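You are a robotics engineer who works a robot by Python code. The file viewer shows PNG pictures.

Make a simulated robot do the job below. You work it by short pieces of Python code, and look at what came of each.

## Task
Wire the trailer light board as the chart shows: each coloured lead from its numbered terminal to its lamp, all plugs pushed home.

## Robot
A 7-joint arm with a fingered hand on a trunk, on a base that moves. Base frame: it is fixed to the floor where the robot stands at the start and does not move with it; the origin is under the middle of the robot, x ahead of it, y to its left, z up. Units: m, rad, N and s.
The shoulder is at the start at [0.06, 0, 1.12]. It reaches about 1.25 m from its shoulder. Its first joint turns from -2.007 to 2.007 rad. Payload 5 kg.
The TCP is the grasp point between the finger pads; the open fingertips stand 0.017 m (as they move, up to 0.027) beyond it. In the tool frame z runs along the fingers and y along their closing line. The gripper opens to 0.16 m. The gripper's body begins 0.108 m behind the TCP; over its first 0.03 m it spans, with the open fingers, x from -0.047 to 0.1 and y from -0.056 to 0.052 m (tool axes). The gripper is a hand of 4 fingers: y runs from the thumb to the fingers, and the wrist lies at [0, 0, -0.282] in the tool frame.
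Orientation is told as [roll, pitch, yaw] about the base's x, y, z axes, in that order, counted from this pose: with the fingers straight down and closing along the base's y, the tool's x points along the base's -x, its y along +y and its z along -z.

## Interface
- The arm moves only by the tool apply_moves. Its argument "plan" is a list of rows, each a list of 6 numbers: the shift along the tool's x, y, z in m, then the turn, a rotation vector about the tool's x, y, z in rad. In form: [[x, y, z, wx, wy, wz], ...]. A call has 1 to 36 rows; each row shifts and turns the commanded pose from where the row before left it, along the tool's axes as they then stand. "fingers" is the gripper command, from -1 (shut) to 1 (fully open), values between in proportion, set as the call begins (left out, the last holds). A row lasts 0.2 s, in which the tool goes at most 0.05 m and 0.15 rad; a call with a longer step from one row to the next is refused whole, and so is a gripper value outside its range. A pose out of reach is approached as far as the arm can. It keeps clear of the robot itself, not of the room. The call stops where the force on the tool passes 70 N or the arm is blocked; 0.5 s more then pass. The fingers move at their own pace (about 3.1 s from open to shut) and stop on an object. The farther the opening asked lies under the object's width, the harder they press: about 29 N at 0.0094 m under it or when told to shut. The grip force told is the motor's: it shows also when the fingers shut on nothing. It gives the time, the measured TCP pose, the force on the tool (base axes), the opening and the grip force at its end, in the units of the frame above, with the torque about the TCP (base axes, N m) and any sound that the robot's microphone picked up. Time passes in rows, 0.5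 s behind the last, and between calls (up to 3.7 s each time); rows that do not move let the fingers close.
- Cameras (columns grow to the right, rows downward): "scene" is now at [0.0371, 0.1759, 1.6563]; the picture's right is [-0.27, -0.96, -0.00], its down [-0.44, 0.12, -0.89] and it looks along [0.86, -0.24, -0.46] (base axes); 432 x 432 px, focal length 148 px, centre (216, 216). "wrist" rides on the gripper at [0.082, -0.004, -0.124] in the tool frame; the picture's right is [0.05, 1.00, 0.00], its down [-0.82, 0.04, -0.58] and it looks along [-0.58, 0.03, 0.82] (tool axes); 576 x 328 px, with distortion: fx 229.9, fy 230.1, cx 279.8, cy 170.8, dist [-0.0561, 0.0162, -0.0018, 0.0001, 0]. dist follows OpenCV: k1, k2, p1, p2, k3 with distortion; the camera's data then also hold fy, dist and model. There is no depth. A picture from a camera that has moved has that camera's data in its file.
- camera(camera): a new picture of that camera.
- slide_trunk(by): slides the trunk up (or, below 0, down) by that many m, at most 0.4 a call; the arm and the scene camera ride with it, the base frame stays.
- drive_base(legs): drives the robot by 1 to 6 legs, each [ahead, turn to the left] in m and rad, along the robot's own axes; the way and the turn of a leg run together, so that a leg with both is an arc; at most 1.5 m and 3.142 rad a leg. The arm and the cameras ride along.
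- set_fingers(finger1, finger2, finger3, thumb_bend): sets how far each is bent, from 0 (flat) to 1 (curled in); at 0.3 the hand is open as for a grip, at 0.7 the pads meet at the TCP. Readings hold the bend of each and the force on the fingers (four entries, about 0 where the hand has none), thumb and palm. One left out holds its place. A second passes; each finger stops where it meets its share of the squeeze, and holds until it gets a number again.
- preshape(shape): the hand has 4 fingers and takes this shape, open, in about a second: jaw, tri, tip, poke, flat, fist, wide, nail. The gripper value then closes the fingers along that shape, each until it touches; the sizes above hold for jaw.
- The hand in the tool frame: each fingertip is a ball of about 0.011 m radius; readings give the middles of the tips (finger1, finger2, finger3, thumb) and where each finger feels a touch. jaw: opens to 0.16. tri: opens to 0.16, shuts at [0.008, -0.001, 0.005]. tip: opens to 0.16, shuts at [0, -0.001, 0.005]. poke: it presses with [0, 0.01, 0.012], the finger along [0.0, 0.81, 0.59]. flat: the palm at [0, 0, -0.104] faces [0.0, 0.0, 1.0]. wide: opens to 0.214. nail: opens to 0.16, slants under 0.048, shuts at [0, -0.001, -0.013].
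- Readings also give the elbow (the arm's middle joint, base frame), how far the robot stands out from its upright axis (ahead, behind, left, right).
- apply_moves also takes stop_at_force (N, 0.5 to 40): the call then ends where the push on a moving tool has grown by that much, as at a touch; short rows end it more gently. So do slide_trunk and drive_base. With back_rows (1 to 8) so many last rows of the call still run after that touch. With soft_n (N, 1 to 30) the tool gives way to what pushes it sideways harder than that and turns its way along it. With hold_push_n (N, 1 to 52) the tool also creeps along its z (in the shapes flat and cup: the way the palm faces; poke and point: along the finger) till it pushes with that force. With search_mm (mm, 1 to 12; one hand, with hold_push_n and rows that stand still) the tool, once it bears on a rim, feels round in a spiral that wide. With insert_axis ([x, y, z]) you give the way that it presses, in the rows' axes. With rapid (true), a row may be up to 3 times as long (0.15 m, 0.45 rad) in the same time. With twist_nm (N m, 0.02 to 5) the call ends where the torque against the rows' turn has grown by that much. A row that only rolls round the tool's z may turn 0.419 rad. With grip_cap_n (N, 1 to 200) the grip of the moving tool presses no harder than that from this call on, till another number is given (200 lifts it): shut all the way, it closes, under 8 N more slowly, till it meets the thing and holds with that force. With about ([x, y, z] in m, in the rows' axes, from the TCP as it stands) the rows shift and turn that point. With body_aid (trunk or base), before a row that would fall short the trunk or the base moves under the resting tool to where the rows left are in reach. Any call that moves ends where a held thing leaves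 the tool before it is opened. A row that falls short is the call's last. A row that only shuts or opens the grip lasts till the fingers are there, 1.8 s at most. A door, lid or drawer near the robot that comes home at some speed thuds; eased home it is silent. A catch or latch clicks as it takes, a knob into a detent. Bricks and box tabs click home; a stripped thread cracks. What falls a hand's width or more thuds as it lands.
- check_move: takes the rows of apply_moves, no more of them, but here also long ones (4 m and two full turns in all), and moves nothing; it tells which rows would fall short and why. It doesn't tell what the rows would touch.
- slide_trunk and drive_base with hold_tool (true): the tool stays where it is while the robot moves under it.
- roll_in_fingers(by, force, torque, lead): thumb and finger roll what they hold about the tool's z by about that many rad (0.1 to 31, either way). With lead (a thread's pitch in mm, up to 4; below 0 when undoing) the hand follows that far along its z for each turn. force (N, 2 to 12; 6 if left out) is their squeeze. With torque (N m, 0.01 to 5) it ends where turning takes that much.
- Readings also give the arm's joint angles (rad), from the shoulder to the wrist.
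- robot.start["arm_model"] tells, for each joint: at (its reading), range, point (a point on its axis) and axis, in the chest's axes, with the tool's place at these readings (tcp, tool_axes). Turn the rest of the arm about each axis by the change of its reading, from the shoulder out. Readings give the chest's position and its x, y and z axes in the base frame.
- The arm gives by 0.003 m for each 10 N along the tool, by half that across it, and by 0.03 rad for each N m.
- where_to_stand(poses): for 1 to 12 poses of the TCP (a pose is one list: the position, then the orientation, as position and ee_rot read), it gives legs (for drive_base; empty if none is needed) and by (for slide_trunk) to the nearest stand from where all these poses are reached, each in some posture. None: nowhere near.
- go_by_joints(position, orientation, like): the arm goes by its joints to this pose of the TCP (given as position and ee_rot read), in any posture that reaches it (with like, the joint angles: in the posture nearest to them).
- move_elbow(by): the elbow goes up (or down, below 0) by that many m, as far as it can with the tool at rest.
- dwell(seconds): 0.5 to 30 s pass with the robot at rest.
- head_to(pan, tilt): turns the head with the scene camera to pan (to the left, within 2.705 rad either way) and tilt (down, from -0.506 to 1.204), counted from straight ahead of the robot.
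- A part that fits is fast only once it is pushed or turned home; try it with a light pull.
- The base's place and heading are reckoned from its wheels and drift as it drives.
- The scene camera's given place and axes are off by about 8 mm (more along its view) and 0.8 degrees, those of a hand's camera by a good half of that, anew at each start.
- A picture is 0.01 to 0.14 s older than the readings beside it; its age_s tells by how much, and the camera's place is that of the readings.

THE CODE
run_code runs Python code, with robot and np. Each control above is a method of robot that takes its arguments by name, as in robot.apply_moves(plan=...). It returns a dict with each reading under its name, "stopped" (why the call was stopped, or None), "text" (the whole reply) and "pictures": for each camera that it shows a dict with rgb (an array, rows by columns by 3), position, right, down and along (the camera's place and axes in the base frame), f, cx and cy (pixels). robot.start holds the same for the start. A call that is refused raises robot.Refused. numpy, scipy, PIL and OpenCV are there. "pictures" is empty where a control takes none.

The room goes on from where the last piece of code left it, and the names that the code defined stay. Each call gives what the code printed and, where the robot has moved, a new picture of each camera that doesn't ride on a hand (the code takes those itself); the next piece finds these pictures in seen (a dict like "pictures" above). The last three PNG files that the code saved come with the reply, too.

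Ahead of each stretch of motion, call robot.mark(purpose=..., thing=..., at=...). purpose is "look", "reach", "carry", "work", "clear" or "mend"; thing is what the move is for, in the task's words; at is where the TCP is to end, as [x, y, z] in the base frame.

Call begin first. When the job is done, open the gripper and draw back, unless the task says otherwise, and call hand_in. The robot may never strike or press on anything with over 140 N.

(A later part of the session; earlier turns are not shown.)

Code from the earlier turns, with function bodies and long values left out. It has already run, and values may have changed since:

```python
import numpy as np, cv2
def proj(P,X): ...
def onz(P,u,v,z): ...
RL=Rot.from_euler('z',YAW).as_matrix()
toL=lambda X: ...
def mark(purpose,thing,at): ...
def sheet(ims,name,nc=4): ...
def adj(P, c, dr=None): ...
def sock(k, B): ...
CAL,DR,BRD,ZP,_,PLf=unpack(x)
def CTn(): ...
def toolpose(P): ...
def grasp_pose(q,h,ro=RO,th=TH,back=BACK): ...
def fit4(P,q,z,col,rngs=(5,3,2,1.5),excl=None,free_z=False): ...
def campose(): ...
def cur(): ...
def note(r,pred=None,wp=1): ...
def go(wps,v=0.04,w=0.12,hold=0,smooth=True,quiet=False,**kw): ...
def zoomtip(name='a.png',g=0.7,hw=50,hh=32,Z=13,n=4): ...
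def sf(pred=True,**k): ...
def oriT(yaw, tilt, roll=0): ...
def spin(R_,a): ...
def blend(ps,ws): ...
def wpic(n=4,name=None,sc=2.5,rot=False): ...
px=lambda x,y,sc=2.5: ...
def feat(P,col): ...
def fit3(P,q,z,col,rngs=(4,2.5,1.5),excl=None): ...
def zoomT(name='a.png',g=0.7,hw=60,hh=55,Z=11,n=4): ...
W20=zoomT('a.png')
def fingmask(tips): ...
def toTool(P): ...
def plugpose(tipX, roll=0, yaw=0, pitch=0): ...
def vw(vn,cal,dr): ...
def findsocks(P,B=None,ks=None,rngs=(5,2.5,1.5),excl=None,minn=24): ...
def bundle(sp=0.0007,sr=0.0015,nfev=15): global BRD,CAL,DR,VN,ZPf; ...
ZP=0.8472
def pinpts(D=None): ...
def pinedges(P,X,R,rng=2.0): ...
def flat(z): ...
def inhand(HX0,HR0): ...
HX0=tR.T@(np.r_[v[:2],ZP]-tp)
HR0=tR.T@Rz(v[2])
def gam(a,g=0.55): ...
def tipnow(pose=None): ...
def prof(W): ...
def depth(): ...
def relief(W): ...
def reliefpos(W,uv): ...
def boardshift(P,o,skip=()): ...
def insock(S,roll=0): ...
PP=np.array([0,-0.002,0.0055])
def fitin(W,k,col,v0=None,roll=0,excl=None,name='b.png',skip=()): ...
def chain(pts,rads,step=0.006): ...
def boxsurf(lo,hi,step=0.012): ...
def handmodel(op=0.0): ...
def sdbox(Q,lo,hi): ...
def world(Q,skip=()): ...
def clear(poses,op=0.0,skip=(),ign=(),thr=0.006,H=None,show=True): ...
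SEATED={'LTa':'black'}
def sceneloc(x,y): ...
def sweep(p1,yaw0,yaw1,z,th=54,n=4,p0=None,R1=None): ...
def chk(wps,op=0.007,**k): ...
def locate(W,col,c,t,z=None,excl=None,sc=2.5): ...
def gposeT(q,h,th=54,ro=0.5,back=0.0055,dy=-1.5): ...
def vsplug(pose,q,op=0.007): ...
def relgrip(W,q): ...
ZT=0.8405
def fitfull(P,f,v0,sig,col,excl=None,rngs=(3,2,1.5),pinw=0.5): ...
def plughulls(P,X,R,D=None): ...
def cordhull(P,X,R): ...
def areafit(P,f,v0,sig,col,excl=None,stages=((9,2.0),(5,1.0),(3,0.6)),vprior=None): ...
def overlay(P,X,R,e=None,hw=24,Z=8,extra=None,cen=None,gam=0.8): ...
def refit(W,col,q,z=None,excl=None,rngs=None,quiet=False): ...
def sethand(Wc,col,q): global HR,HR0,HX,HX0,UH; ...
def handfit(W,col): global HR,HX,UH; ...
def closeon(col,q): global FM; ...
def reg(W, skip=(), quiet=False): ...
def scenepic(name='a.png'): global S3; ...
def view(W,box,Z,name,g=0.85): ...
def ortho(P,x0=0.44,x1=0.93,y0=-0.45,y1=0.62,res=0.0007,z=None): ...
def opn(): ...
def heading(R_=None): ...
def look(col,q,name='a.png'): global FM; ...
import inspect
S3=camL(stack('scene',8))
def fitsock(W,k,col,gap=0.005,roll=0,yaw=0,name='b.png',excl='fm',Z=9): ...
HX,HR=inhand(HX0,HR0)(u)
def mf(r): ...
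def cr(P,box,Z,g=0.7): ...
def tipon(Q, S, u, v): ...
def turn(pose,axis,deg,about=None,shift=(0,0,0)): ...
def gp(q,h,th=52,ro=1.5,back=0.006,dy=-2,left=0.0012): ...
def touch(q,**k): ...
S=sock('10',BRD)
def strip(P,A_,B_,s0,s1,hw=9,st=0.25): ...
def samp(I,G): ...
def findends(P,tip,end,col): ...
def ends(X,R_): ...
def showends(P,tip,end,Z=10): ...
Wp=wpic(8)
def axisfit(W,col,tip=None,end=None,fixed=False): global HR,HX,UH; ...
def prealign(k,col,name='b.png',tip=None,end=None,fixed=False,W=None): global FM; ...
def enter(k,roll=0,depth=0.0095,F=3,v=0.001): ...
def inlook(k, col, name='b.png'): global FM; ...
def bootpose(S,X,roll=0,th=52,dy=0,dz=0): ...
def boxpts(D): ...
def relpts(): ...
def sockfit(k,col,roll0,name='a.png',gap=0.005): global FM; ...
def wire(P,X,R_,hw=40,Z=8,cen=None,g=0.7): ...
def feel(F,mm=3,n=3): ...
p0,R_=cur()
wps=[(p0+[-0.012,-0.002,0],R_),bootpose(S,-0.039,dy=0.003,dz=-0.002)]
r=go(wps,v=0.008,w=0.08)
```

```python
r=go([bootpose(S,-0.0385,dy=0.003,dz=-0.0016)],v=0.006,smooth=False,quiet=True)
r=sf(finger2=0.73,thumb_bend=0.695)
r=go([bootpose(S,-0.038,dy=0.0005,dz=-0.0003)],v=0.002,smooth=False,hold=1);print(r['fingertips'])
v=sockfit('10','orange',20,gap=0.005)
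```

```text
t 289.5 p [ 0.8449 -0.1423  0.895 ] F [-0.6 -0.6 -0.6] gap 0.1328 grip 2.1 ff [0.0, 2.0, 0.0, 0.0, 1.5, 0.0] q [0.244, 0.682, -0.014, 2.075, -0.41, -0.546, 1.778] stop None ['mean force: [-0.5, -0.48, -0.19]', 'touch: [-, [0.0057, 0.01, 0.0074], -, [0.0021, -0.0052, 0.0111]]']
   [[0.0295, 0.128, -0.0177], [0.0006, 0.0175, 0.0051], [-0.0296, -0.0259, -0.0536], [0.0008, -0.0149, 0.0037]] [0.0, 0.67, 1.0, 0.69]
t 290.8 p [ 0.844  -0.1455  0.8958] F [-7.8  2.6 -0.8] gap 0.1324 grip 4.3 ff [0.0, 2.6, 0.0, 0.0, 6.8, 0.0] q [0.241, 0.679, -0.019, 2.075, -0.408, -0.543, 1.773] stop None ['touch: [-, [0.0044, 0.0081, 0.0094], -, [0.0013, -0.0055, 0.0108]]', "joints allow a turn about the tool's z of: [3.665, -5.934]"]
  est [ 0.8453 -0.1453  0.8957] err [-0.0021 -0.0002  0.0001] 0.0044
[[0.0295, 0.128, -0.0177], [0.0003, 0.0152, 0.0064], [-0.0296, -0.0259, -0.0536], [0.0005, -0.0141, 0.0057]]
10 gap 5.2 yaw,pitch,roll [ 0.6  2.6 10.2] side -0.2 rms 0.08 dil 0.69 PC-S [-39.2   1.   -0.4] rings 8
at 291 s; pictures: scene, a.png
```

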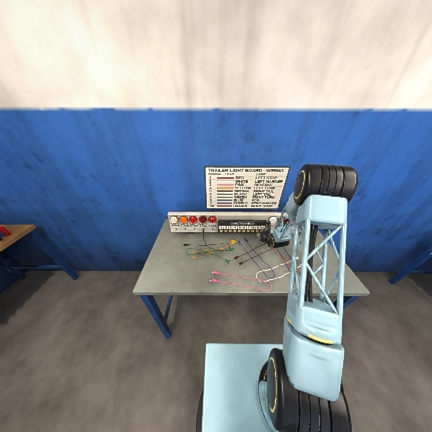

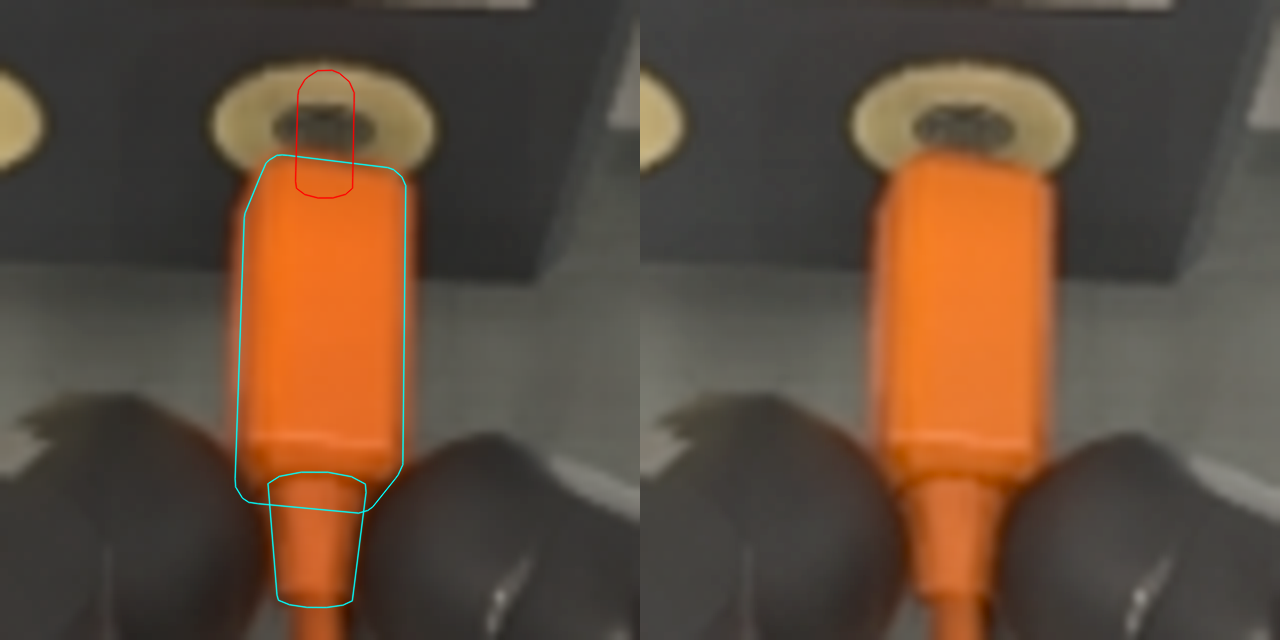

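```python
p0,R_=cur()
r=go([(p0+[0.010,0,0.0006],R_)],v=0.0015,smooth=False,stop_at_force=20);print(r['fingertips'])
v=sockfit('10','orange',10,gap=0.001)
```

```text
t 292.4 p [ 0.8515 -0.1455  0.894 ] F [-11.6   0.2   0.1] gap 0.1332 grip 6.8 ff [0.0, 7.3, 0.0, 0.0, 6.2, 0.0] q [0.243, 0.688, -0.012, 2.053, -0.41, -0.524, 1.777] stop None ['touch: [-, [0.0038, 0.0078, 0.0071], -, [0.0027, -0.0061, 0.0083]]', "joints allow a turn about the tool's z of: [3.665, -5.934]", 'heard: snap']
  est [ 0.8522 -0.1448  0.8941] err [-0.0035 -0.0008 -0.0021] 0.0057
[[0.0295, 0.128, -0.0177], [-0.0007, 0.0152, 0.0047], [-0.0296, -0.0259, -0.0536], [-0.0003, -0.015, 0.0031]]
10 gap -0.7 yaw,pitch,roll [ 1.6  9.5 15.7] side -0.3 rms 0.1 dil 0.31 PC-S [-31.8   0.2  -1.3] rings 8
at 292 s; pictures: scene, a.png
```

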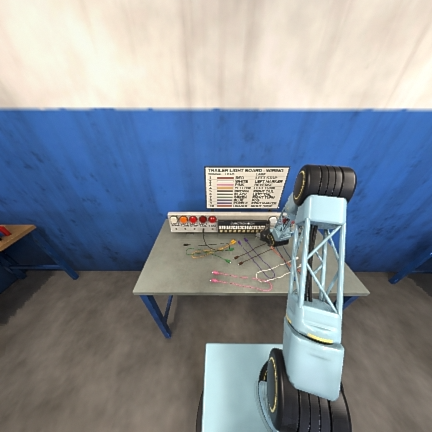

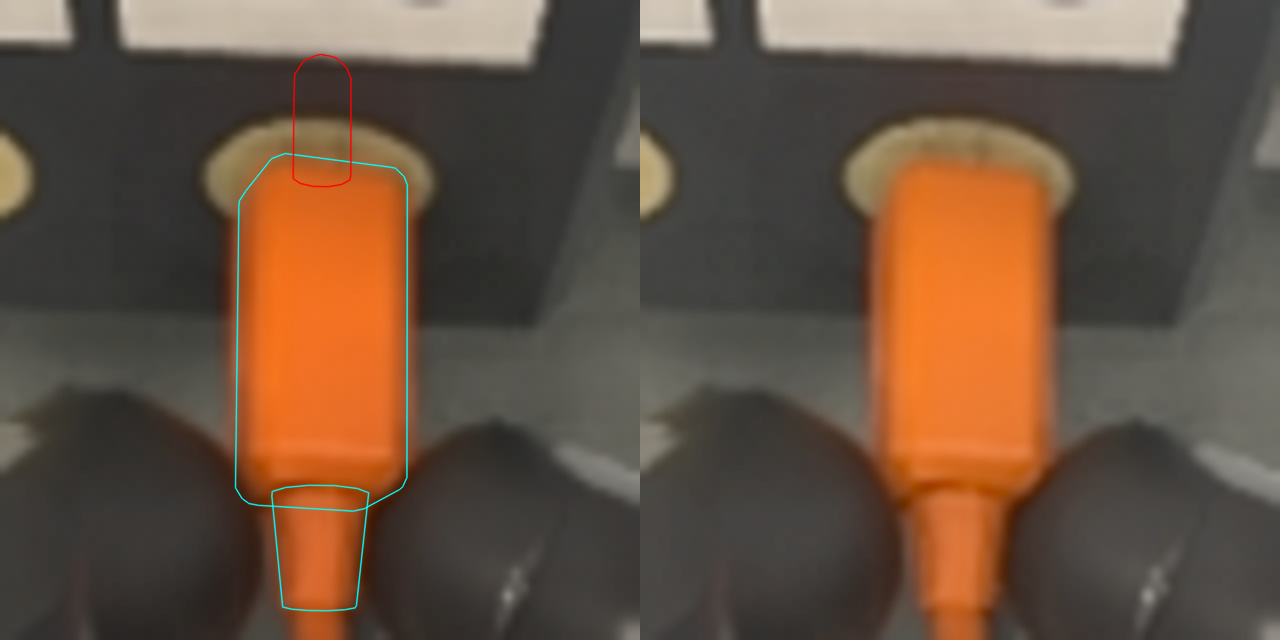

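```python
p0,R_=cur()
r=go([(p0+[-0.009,0,-0.001],R_)],v=0.002,smooth=False,hold=2);print(mf(r),r['fingertips'])
v=sockfit('10','orange',10,gap=0.0,name='b.png')
SEATED['10']='orange'
scenepic('a.png')
```

```text
t 293.9 p [ 0.8473 -0.1439  0.8969] F [0.4 0.6 0.2] gap 0.1323 grip 1.8 ff [0.1, 1.5, 0.0, 0.2, 1.9, 0.0] q [0.244, 0.682, -0.014, 2.068, -0.407, -0.539, 1.77] stop None ['mean force: [-0.45, 0.24, 0.21]', 'touch: [-, [0.0029, 0.0049, 0.0064], -, [0.0038, -0.0063, 0.0123]]', "joints allow a turn about the tool's z of: [3.665, -5.934]"]
  est [ 0.8475 -0.1435  0.8965] err [0.0039 0.0016 0.0032] 0.0044
[-0.    0.51  0.21] [[0.0295, 0.128, -0.0177], [0.0005, 0.0129, 0.0057], [-0.0296, -0.0259, -0.0536], [0.0001, -0.0134, 0.0039]]
10 gap -0.1 yaw,pitch,roll [-0.1  5.7  8.8] side -0.0 rms 0.09 dil 0.71 PC-S [-36.1   1.1  -0.6] rings 8
at 294 s; pictures: scene, b.png, a.png
```

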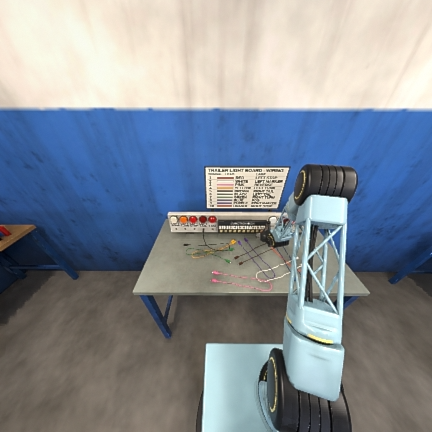

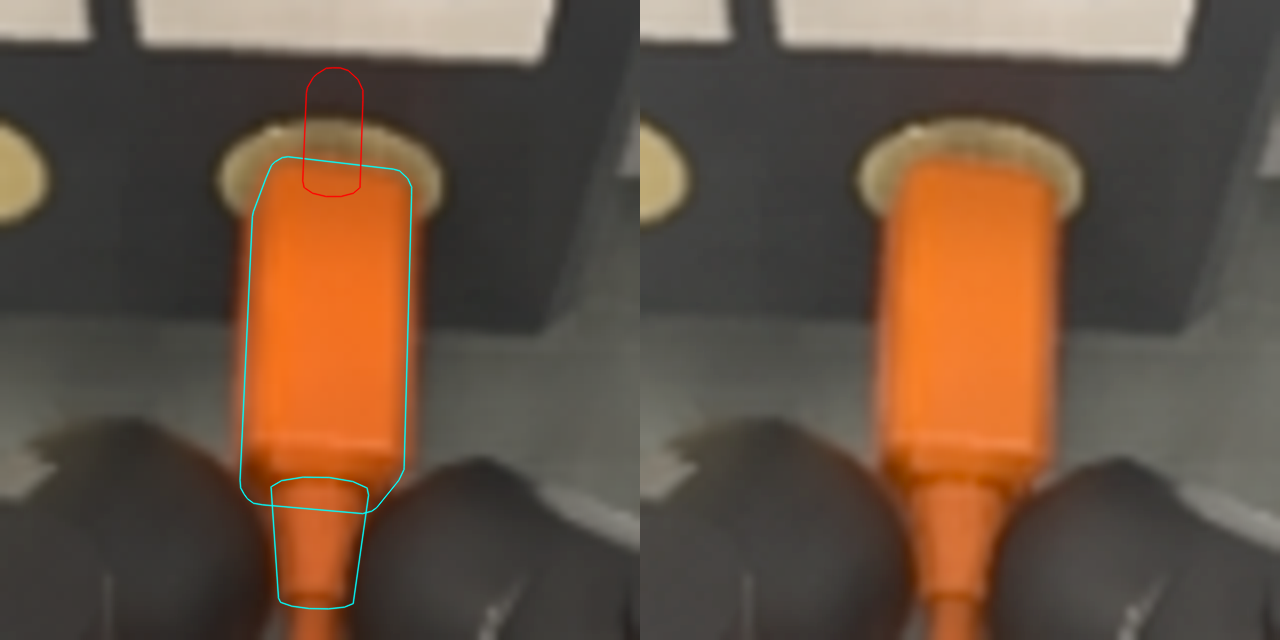

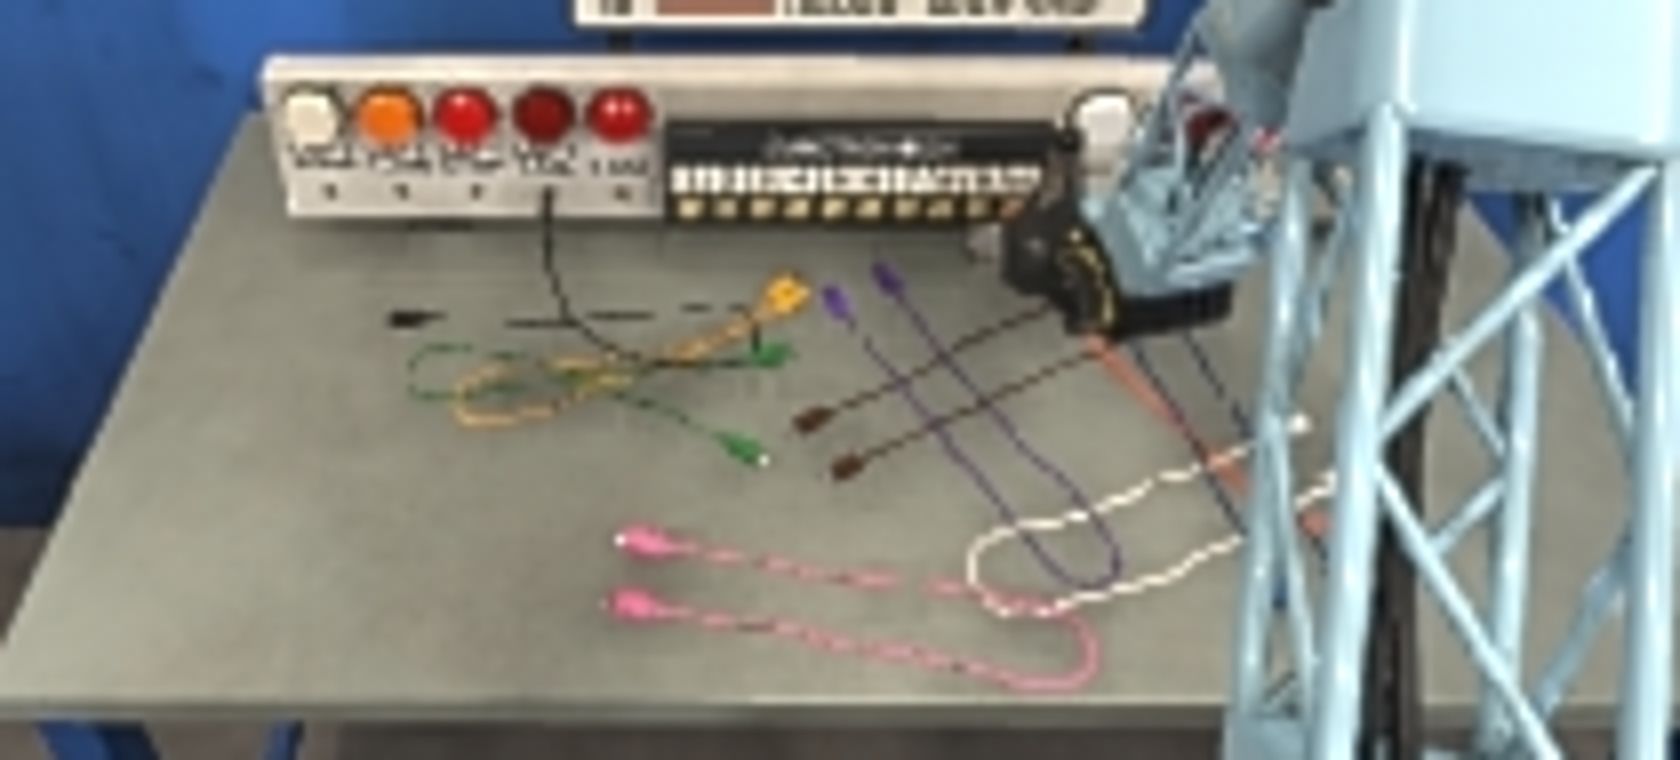

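```python
def scq(x,y):
    q=onz(S3,135+x/8-.5,205+y/8-.5,ZP);return q[:2]-[0.021,0.005]
c=scq(1412,290);c2=scq(1385,400);q=np.r_[c,np.arctan2(*(c-c2)[::-1])];print(q,np.degrees(q[2]))
def release(f2=0.655,th=0.655):
    r=robot.set_fingers(finger2=f2,thumb_bend=th);note(r,cur(),3);return r
mark('clear','orange plug in terminal 10',cur()[0]+[-0.02,0,0.03]);release()
hv=gp(q,0.05);mark('reach','orange plug',gp(q,0)[0])
p0,R_=cur();wps=[(p0+[-0.012,0,0.022],R_),(np.array([0.80,-0.25,0.945]),oriT(-10,52)),hv]
chk(wps,0.006,v=0.035,w=0.1)
r=go(wps,v=0.035,w=0.1,grip_cap_n=13)
FM=fingmask(r['fingertips']);W=wpic(4,'a.png')
```

```text
[ 0.8241 -0.5109 -0.6108] -34.995964256153364
14 rows every row is in reach
clearance mm {'f2/plugs': (1.5, 0), 'th/plugs': (5.8, 0)}
t 298.2 p [ 0.8139 -0.505   0.9075] F [0.4 0.6 1.2] gap 0.1409 grip 0.2 ff [0.0, 0.0, 0.0, 0.0, 0.1, 0.0] q [0.443, 0.794, -0.204, 1.78, -0.192, -0.333, 1.918] stop None ["joints allow a turn about the tool's z of: [3.491, -5.411]"]
  est [ 0.8147 -0.5055  0.9067] err [-0.0012  0.0006  0.0002] 0.0055
at 298 s; pictures: scene, a.png
```

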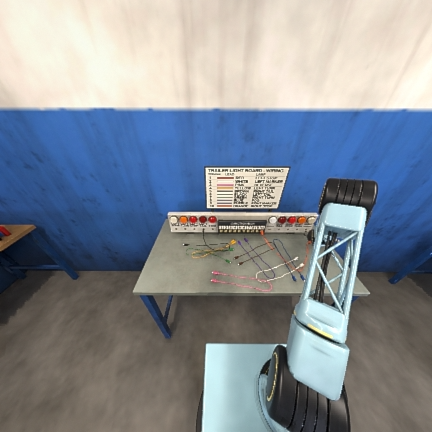

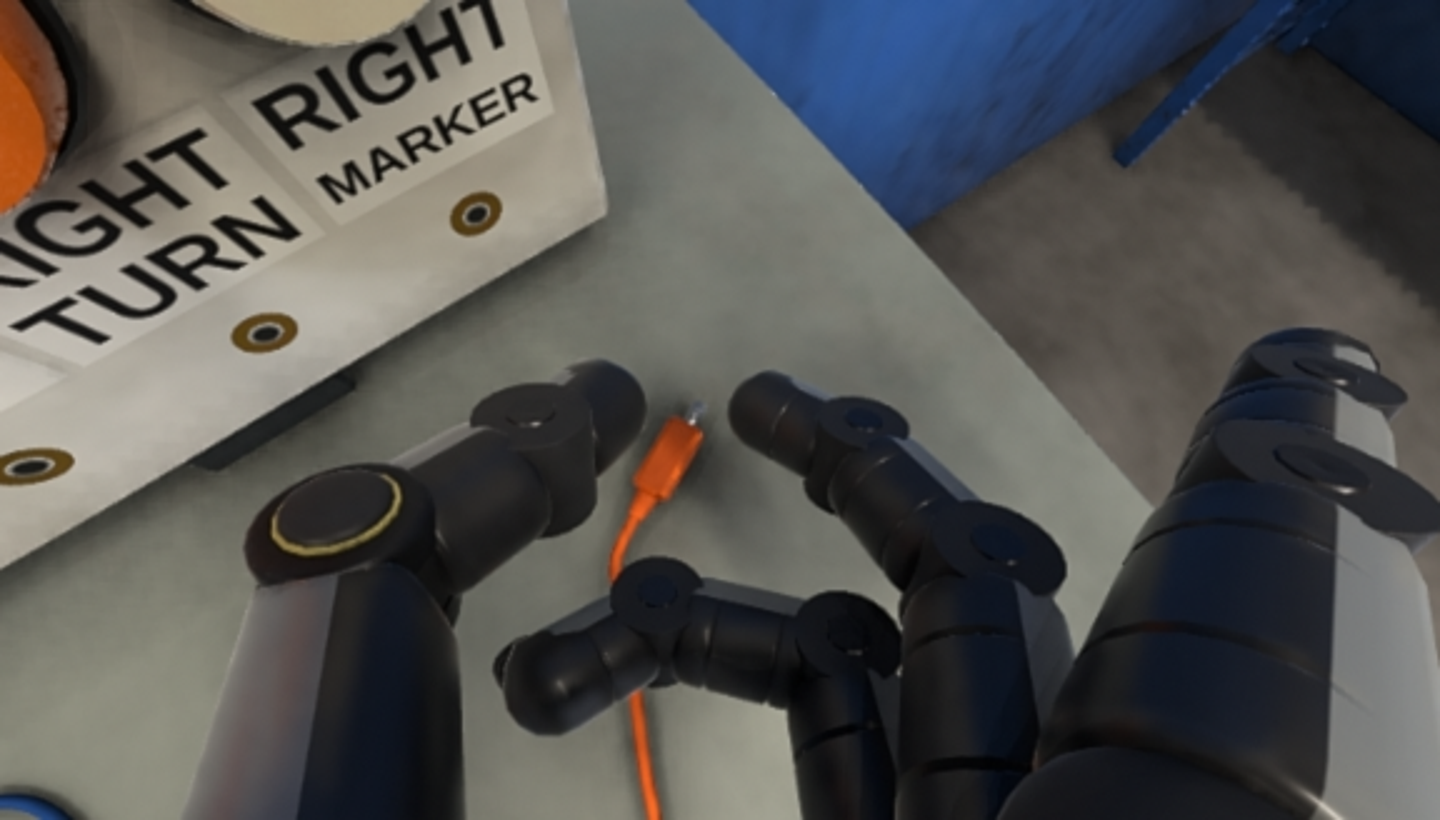

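```python
q,im=locate(W,'orange',(670,460),(698,405),excl=FM)
Pn=adj(W,CAL);uv=proj(Pn,np.r_[q[:2],ZP])[0].astype(int)
sheet([im,cr(W,(uv[0]-36,uv[1]-36,uv[0]+36,uv[1]+36),7)],'a.png')
def gp(q,h,th=53,ro=3,back=0.007,dy=-2,left=0.0):
    p_,R_=gposeT(q,h,th,ro,back,dy);return p_+left*np.array([-np.sin(q[2]),np.cos(q[2]),0]),R_
chk([gp(q,0.02),gp(q,0.004)],0.005,v=0.015,w=0.1)
```

```text
orange [ 0.8231 -0.5029] -64.1 rms 0.08 dil 0.32
9 rows every row is in reach
clearance mm {'f2/table': (4.2, 8), 'f3/table': (9.0, 8), 'th/table': (4.5, 8)}
at 298 s; pictures: scene, a.png
```

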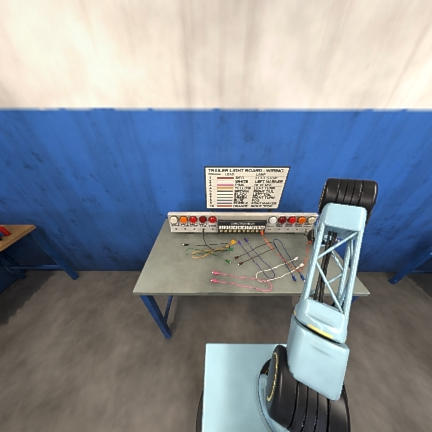

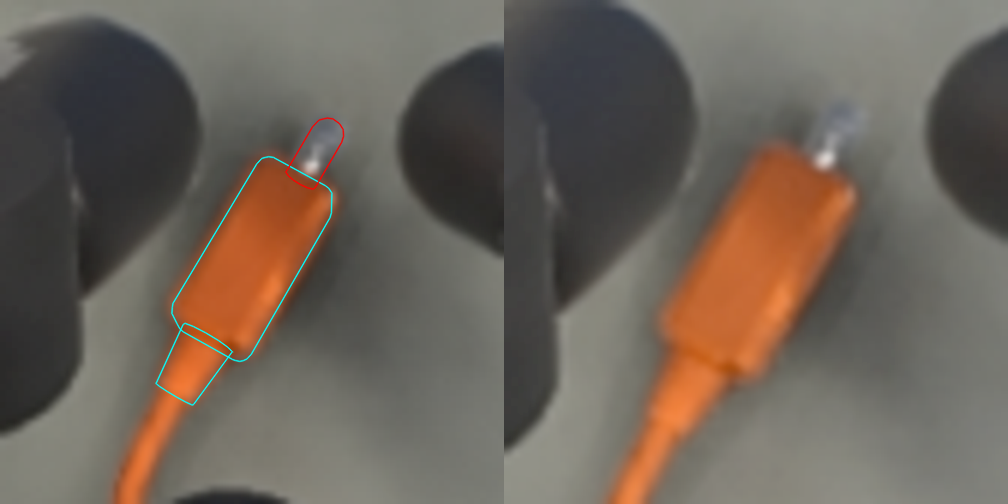

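```python
def touch(q,**k):
    go([gp(q,0.0035,**k)],v=0.012,quiet=True)
    r=go([gp(q,-0.005,**k)],v=0.001,smooth=False,stop_at_force=2.5,quiet=True)
    p_,R_=cur();ff=r['finger forces'];print('touch' if r['stopped'] else 'NO TOUCH',round(((p_+R_@PP)[2]-ZT)*1000,1),ff,[l for l in r['text'].split('\n') if l.startswith('touch')])
    if max(ff)>0.8:r=go([(p_+[0,0,0.0003],R_)],smooth=False,quiet=True);print('  after',r['finger forces'])
    return r
def closeon(col,q,f2=0.725,th=0.682):
    global FM
    for i in range(2):
        r=sf(finger2=f2,thumb_bend=th)
        ff=r['finger forces'];tt=r['fingertips']
        if ff[1]>3 and tt[1][1]-tt[3][1]<0.0335:break
    FM=fingmask(r['fingertips']);Wc=wpic(6);im=sethand(Wc,col,q)
    im2=axisfit(Wc,col,*ends(HX0,HR0));return r,Wc,[im,im2]
go([gp(q,0.02)],v=0.015,w=0.1,quiet=True)
W,q=look('orange',q)
r=touch(q)
r,Wc,ims=closeon('orange',q);sheet(ims,'b.png')
```

```text
orange [ 0.8252 -0.5021] -64.6 rms 0.08 dil 0.55
pinch: ahead, left, above table mm [-5.8  0.8 32.8] hand yaw -1.3
touch 13.6 [0.1, 1.4, 0.0, 0.0, 0.1, 0.0] ['touch: [-, [-0.0053, 0.0189, 0.0195], -, -]']
  after [0.1, 0.8, 0.0, 0.0, 0.0, 0.1]
t 305.2 p [ 0.8178 -0.4927  0.8568] F [-0.4 -0.5  0.3] gap 0.1348 grip 3.9 ff [0.0, 3.7, 0.0, 0.1, 3.6, 0.0] q [-0.136, 1.122, -0.826, 1.669, 0.637, -0.075, 2.035] stop None ['mean force: [-0.01, 0.02, 0.19]', 'touch: [-, [-0.0001, 0.0069, 0.0059], -, [-0.0003, -0.0059, 0.0042]]']
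   [[0.0295, 0.128, -0.0177], [-0.0001, 0.014, 0.0052], [-0.0296, -0.0259, -0.0536], [-0.0004, -0.0169, 0.0038]] [0.0, 0.68, 1.0, 0.67]
pinch: ahead, left, above table mm [-7.9  1.6 13.7] hand yaw -1.0
orange [ 0.8238 -0.5034] -65.8 rms 0.09 dil 0.63
ends [274.  125.5] [274.5 192.3] len 66.83 slide,side [-2.1  0.4] yaw,pitch [1.3 6. ]
at 305 s; pictures: scene, a.png, b.png
```

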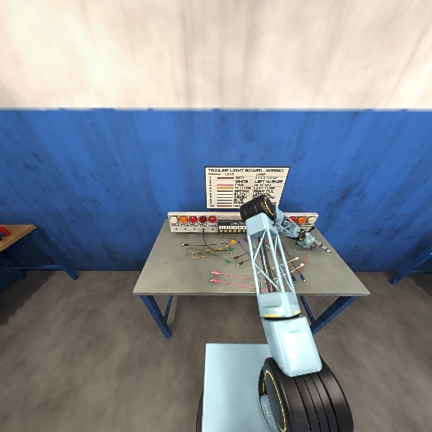

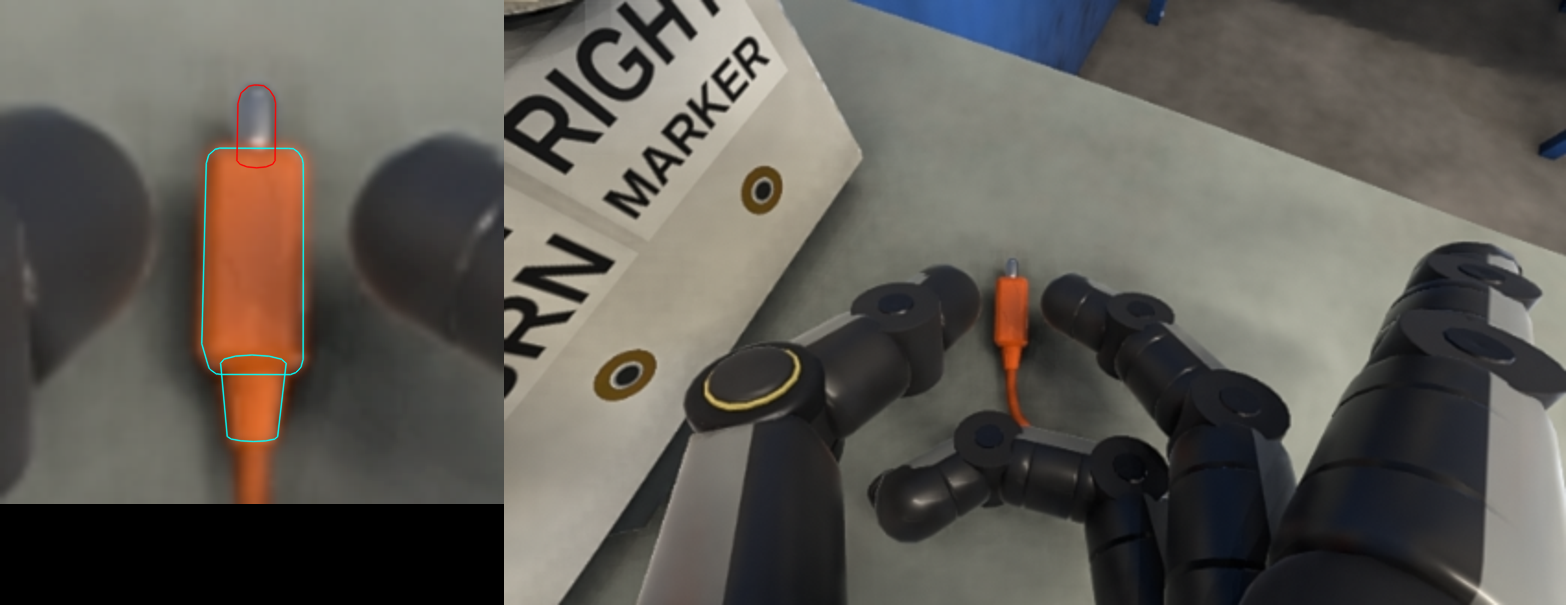

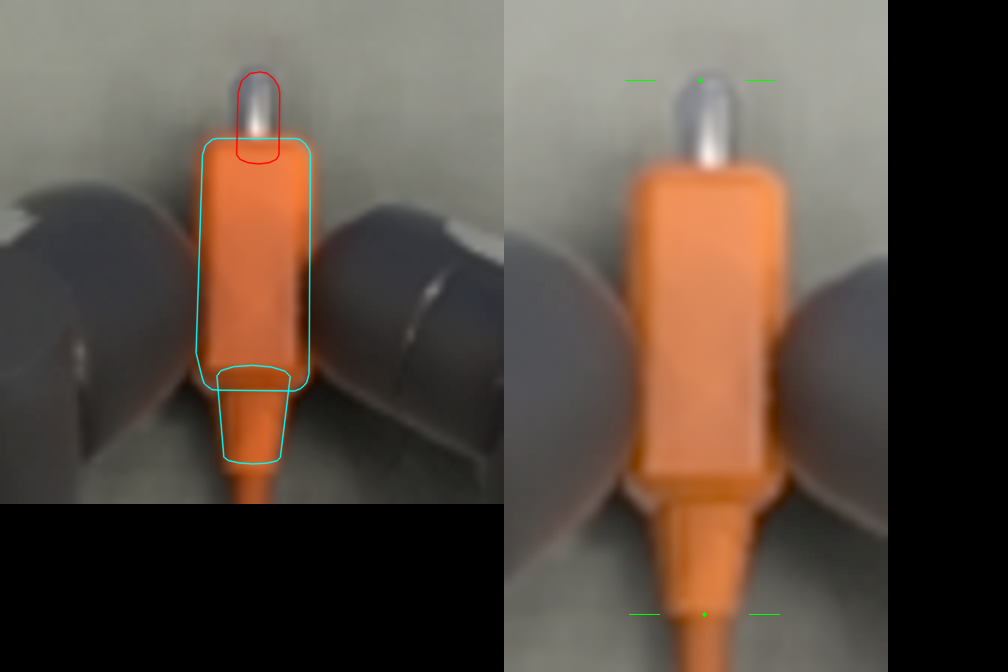

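```python
src=inspect.getsource(findends)
src=src.replace("""                D=np.stack([map_coordinates(V[...,c],ix(.7),order=1,mode='nearest')-map_coordinates(V[...,c],ix(-.7),order=1,mode='nearest') for c in range(3)],-1)
                lum=D.mean(1,keepdims=True);sc_=np.sqrt(np.linalg.norm(2*(D-lum)+lum,axis=1)).sum()""",
"""                g_=lambda k_:np.stack([map_coordinates(V[...,c],ix(k_),order=1,mode='nearest') for c in range(3)],-1)
                def nr(D):
                    lum=D.mean(1,keepdims=True);return np.sqrt(2+np.linalg.norm(2*(D-lum)+lum,axis=1))
                far=g_(2.0);sc_=(nr(g_(-.8)-far)-nr(g_(.8)-far)).sum()""").replace("-7.5,4,7.5)","-7.5,5.5,8.5)")
exec(src);FINDSRC=src
ims=[]
for P_,t_,e_,c_ in((W20,(272.7,129),(272.5,194),'black'),(Wp,(272.3,127.3),(288.3,191.7),'orange'),(Wc,(274,125.5),(274.5,192.3),'orange')):
    t_,e_=findends(P_,t_,e_,c_);print(t_,e_,np.linalg.norm(t_-e_));ims.append(showends(P_,t_,e_,8))
sheet(ims,'a.png')
r=sf(finger2=0.725)
S=sock('RS',BRD);im=axisfit(wpic(6),'orange',*ends(HX,HR))
pre=plugpose(S-[0.018,0,0],roll=0);p0,R_=cur()
mark('carry','orange plug to RIGHT STOP',pre[0])
wps=[(p0+[-0.001,0.001,0.012],R_),(np.array([0.825,-0.45,0.895]),oriT(-35,51,2)),(pre[0]+[-0.012,-0.02,0.002],oriT(-8,49,2)),pre]
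chk(wps,0.0,v=0.02,w=0.08);clear([plugpose(S+[0.006,0,0])],0.0,thr=0.02)
```

```text
[272.7 129. ] [272.6328 194.0128] 65.01283228902655
[271.5747 127.4908] [289.0308 191.3553] 66.20720634464517
[273.3033 129.0078] [274.5898 192.2777] 63.282916343605116
t 306.1 p [ 0.8179 -0.4926  0.857 ] F [0.1 0.5 0.5] gap 0.1361 grip 4.7 ff [0.1, 4.7, 0.0, 0.0, 5.1, 0.0] q [-0.136, 1.122, -0.826, 1.67, 0.637, -0.075, 2.035] stop None ['mean force: [-0.09, -0.16, -0.06]', 'touch: [-, [0.0006, 0.0069, 0.0076], -, [-0.0008, -0.007, 0.0046]]']
   [[0.0295, 0.128, -0.0177], [0.0001, 0.0135, 0.0061], [-0.0296, -0.0259, -0.0536], [0.0002, -0.0177, 0.0052]] [0.0, 0.68, 1.0, 0.69]
ends [272.2 130.4] [272.2 191.3] len 60.94 slide,side [-0.9  1.9] yaw,pitch [ 1.6 -7.6]
19 rows every row is in reach
clearance mm {'f2/table': (7.2, 0), 'f3/table': (11.5, 0), 'th/table': (7.0, 0)}
clearance mm {'f2/board': (10.2, 0), 'th/board': (7.8, 0)}
at 306 s; pictures: scene, a.png
```

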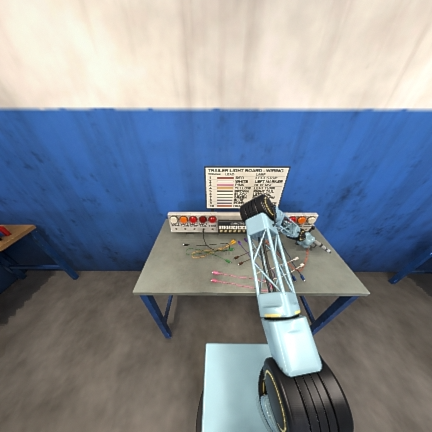

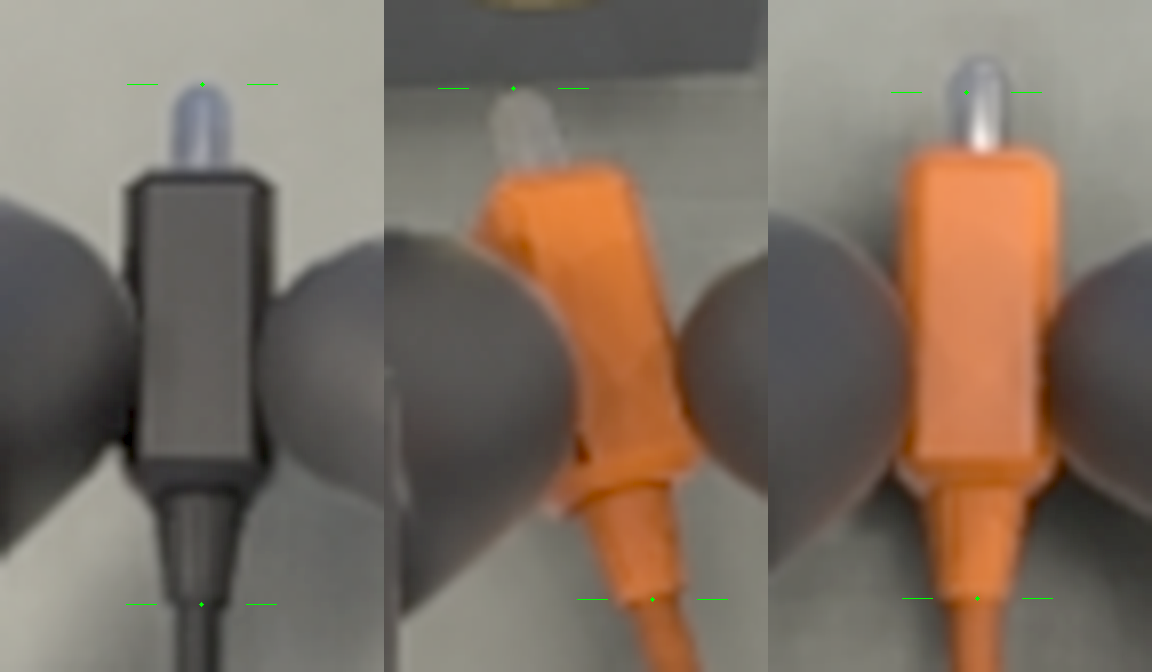

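```python
src=FINDSRC.replace("far=g_(2.0);sc_=(nr(g_(-.8)-far)-nr(g_(.8)-far)).sum()","far=g_(2.0);sc_=np.minimum(nr(g_(-.7)-far),4.5).sum()-1.3*np.minimum(nr(g_(.9)-far),4.5).sum()").replace("np.arange(-3,3.01,.25)","np.arange(-2.5,3.51,.25)").replace("np.arange(-2.5,2.51,.25)","np.arange(-1.25,1.26,.25)").replace("-7.5,5.5,8.5)","-7.5,6.5,8.5)")
exec(src);FINDSRC2=src
def showends(P,tip,end,Z=10):
    c=(tip+end)/2;bx=(int(c[0])-24,int(c[1])-42,int(c[0])+24,int(c[1])+42);im=cr(P,bx,Z,0.6)
    for q_ in(tip,end):
        x_,y_=((q_-bx[:2]+.5)*Z).round().astype(int);cv2.line(im,(x_-75,y_),(x_-45,y_),(0,255,0),1);cv2.line(im,(x_+45,y_),(x_+75,y_),(0,255,0),1);cv2.circle(im,(x_,y_),2,(0,255,0),-1)
    return im
for P_,t_,e_,c_ in((W20,(272.7,129),(272.5,194),'black'),(Wp,(272.3,127.3),(288.3,191.7),'orange'),(Wc,(275,125.5),(274.5,192.3),'orange')):
    t_,e_=findends(P_,t_,e_,c_);print(t_,e_,np.linalg.norm(t_-e_))
Wn=wpic(6);UH[:]=0;im=axisfit(Wn,'orange',(273.5,124.8),(272.3,191.6))
if abs(np.degrees(UH[3])-8)>3:axisfit(Wn,'orange',(273.5,124.2),(272.3,191.6),True)
pre=plugpose(S-[0.018,0,0],roll=0);p0,R_=cur()
wps=[(p0+[-0.001,0.001,0.012],R_),(np.array([0.825,-0.45,0.895]),oriT(-35,50,2)),(pre[0]+[-0.012,-0.02,0.002],oriT(-8,47,2)),pre]
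chk(wps,0.0,v=0.02,w=0.08);clear([plugpose(S+[0.006,0,0])],0.0,thr=0.02)
r=go(wps,v=0.02,w=0.08);print(r['fingertips'])
W=prealign('RS','orange')
```

```text
[272.7016 127.5   ] [272.6328 194.0128] 66.51283229530337
[271.6274 126.6999] [289.0304 191.3553] 66.95662416634657
[274.7634 123.7481] [274.4856 192.3773] 68.62971176298021
ends [271.8 125.5] [272.1 191.6] len 66.08 slide,side [-1.5  2. ] yaw,pitch [1.3 4.2]
ends [273.5 124.2] [272.3 191.6] len 67.41 slide,side [-1.8  1.5] yaw,pitch [-0.2  8.1]
18 rows every row is in reach
clearance mm {'f2/table': (7.1, 0), 'f3/table': (11.4, 0), 'th/table': (6.9, 0)}
clearance mm {'f1/board': (8.3, 0), 'f1/lamp': (9.1, 0), 'f2/board': (10.1, 0), 'th/board': (7.8, 0)}
t 310.2 p [ 0.856  -0.3555  0.9054] F [-0.3 -0.1 -0.1] gap 0.1354 grip 4.6 ff [0.1, 4.6, 0.0, 0.1, 4.7, 0.1] q [1.061, 0.902, 0.712, 1.747, -0.983, 0.019, 1.841] stop None ['touch: [-, [-0.0006, 0.0058, 0.0073], -, [-0.0011, -0.0069, 0.0058]]', "joints allow a turn about the tool's z of: [4.887, -6.283]"]
  est [ 0.8577 -0.3547  0.9057] err [-0.0022 -0.0012 -0.0001] 0.0065
[[0.0295, 0.128, -0.0177], [-0.0004, 0.0148, 0.0058], [-0.0296, -0.0259, -0.0536], [0.0004, -0.017, 0.0049]]
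ends [277.8 122.8] [272.6 191.5] len 68.83 slide,side [-2.3  0.3] yaw,pitch [-3.8 13.8]
reg ['REV', 'RTa', 'RS', 'RTu', 'RM'] res 0.06 shift mm [ 1.1 -0.2 -0.3]
tip-socket mm [-17.4  -4.3   2.8] yaw,pitch [-3.5  5.6] tilt 45.1
at 311 s; pictures: scene, b.png
```

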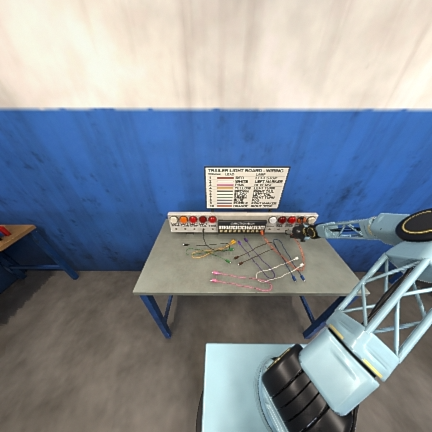

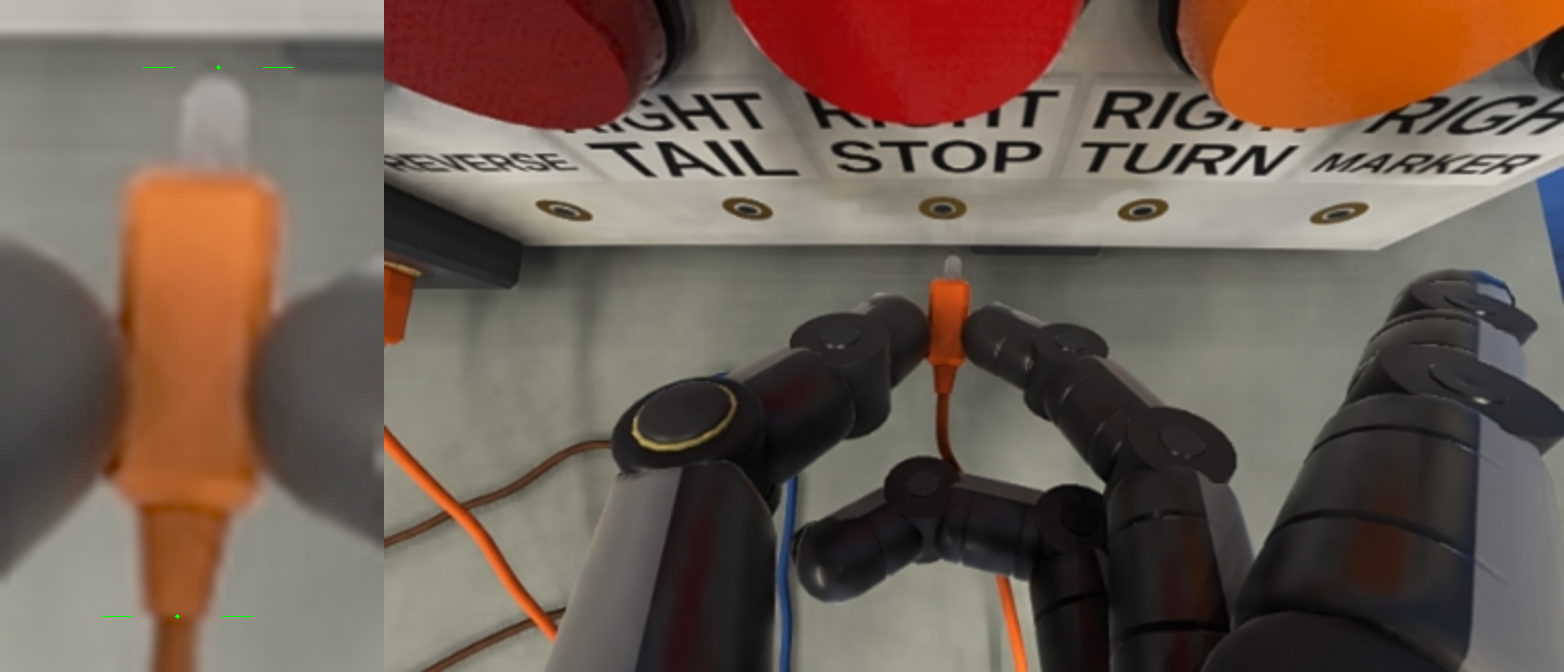

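```python
src=FINDSRC.replace("far=g_(2.0);sc_=(nr(g_(-.8)-far)-nr(g_(.8)-far)).sum()","sc_=np.minimum(nr(g_(-.7)-g_(.7)),5.5).sum()").replace("np.arange(-3,3.01,.25)","np.arange(-2.,2.01,.25)").replace("np.arange(-2.5,2.51,.25)","np.arange(-1.5,1.51,.25)")
exec(src);FINDSRC3=src
W=prealign('RS','orange',tip=(277.5,123.8),end=(272.6,191.5),W=W,name='a.png')
PK=dict(roll=0,yaw=-1.5,pitch=1.5)
clear([plugpose(S+[0.0055,0,0],**PK)],0.0,thr=0.02)
mark('work','orange plug into RIGHT STOP',plugpose(S+[0.0055,0,0],**PK)[0])
r=go([plugpose(S-[0.006,0,0],**PK)],v=0.006,w=0.05);print(toL(r['elbow']))
W=prealign('RS','orange',tip=ends(HX,HR)[0],end=ends(HX,HR)[1])
```

```text
ends [277.4 124.5] [272.6 191.5] len 67.11 slide,side [-1.6  0.4] yaw,pitch [-3.3  7. ]
reg ['REV', 'RTa', 'RS', 'RTu', 'RM'] res 0.06 shift mm [ 1.1 -0.2 -0.3]
tip-socket mm [-17.4  -4.   -0.7] yaw,pitch [-2.9 -1.2] tilt 45.1
clearance mm {'f1/board': (6.9, 0), 'f1/lamp': (10.2, 0), 'f2/board': (10.3, 0), 'th/board': (9.0, 0)}
t 311.5 p [ 0.8687 -0.3513  0.9055] F [ 0.4  0.8 -0.6] gap 0.1354 grip 4.5 ff [0.1, 4.7, 0.0, 0.0, 4.6, 0.0] q [1.038, 0.909, 0.682, 1.742, -0.988, -0.047, 1.829] stop None ['touch: [-, [0.0, 0.0061, 0.0067], -, [-0.0013, -0.0073, 0.0058]]', "joints allow a turn about the tool's z of: [4.189, -5.585]"]
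  est [ 0.8693 -0.352   0.9048] err [-0.0011  0.0013  0.001 ] 0.0046
[ 0.3125 -0.3435  1.4008]
ends [277.8 123.6] [272.6 191.4] len 68.07 slide,side [-1.9  0.3] yaw,pitch [-3.7 10.4]
reg ['REV', 'RTa', 'RS', 'RTu', 'RM'] res 0.14 shift mm [ 1.  -1.5 -0.3]
tip-socket mm [-6.2 -0.3  1.6] yaw,pitch [-2.   4.7] tilt 47.6
at 312 s; pictures: scene, a.png, b.png
```

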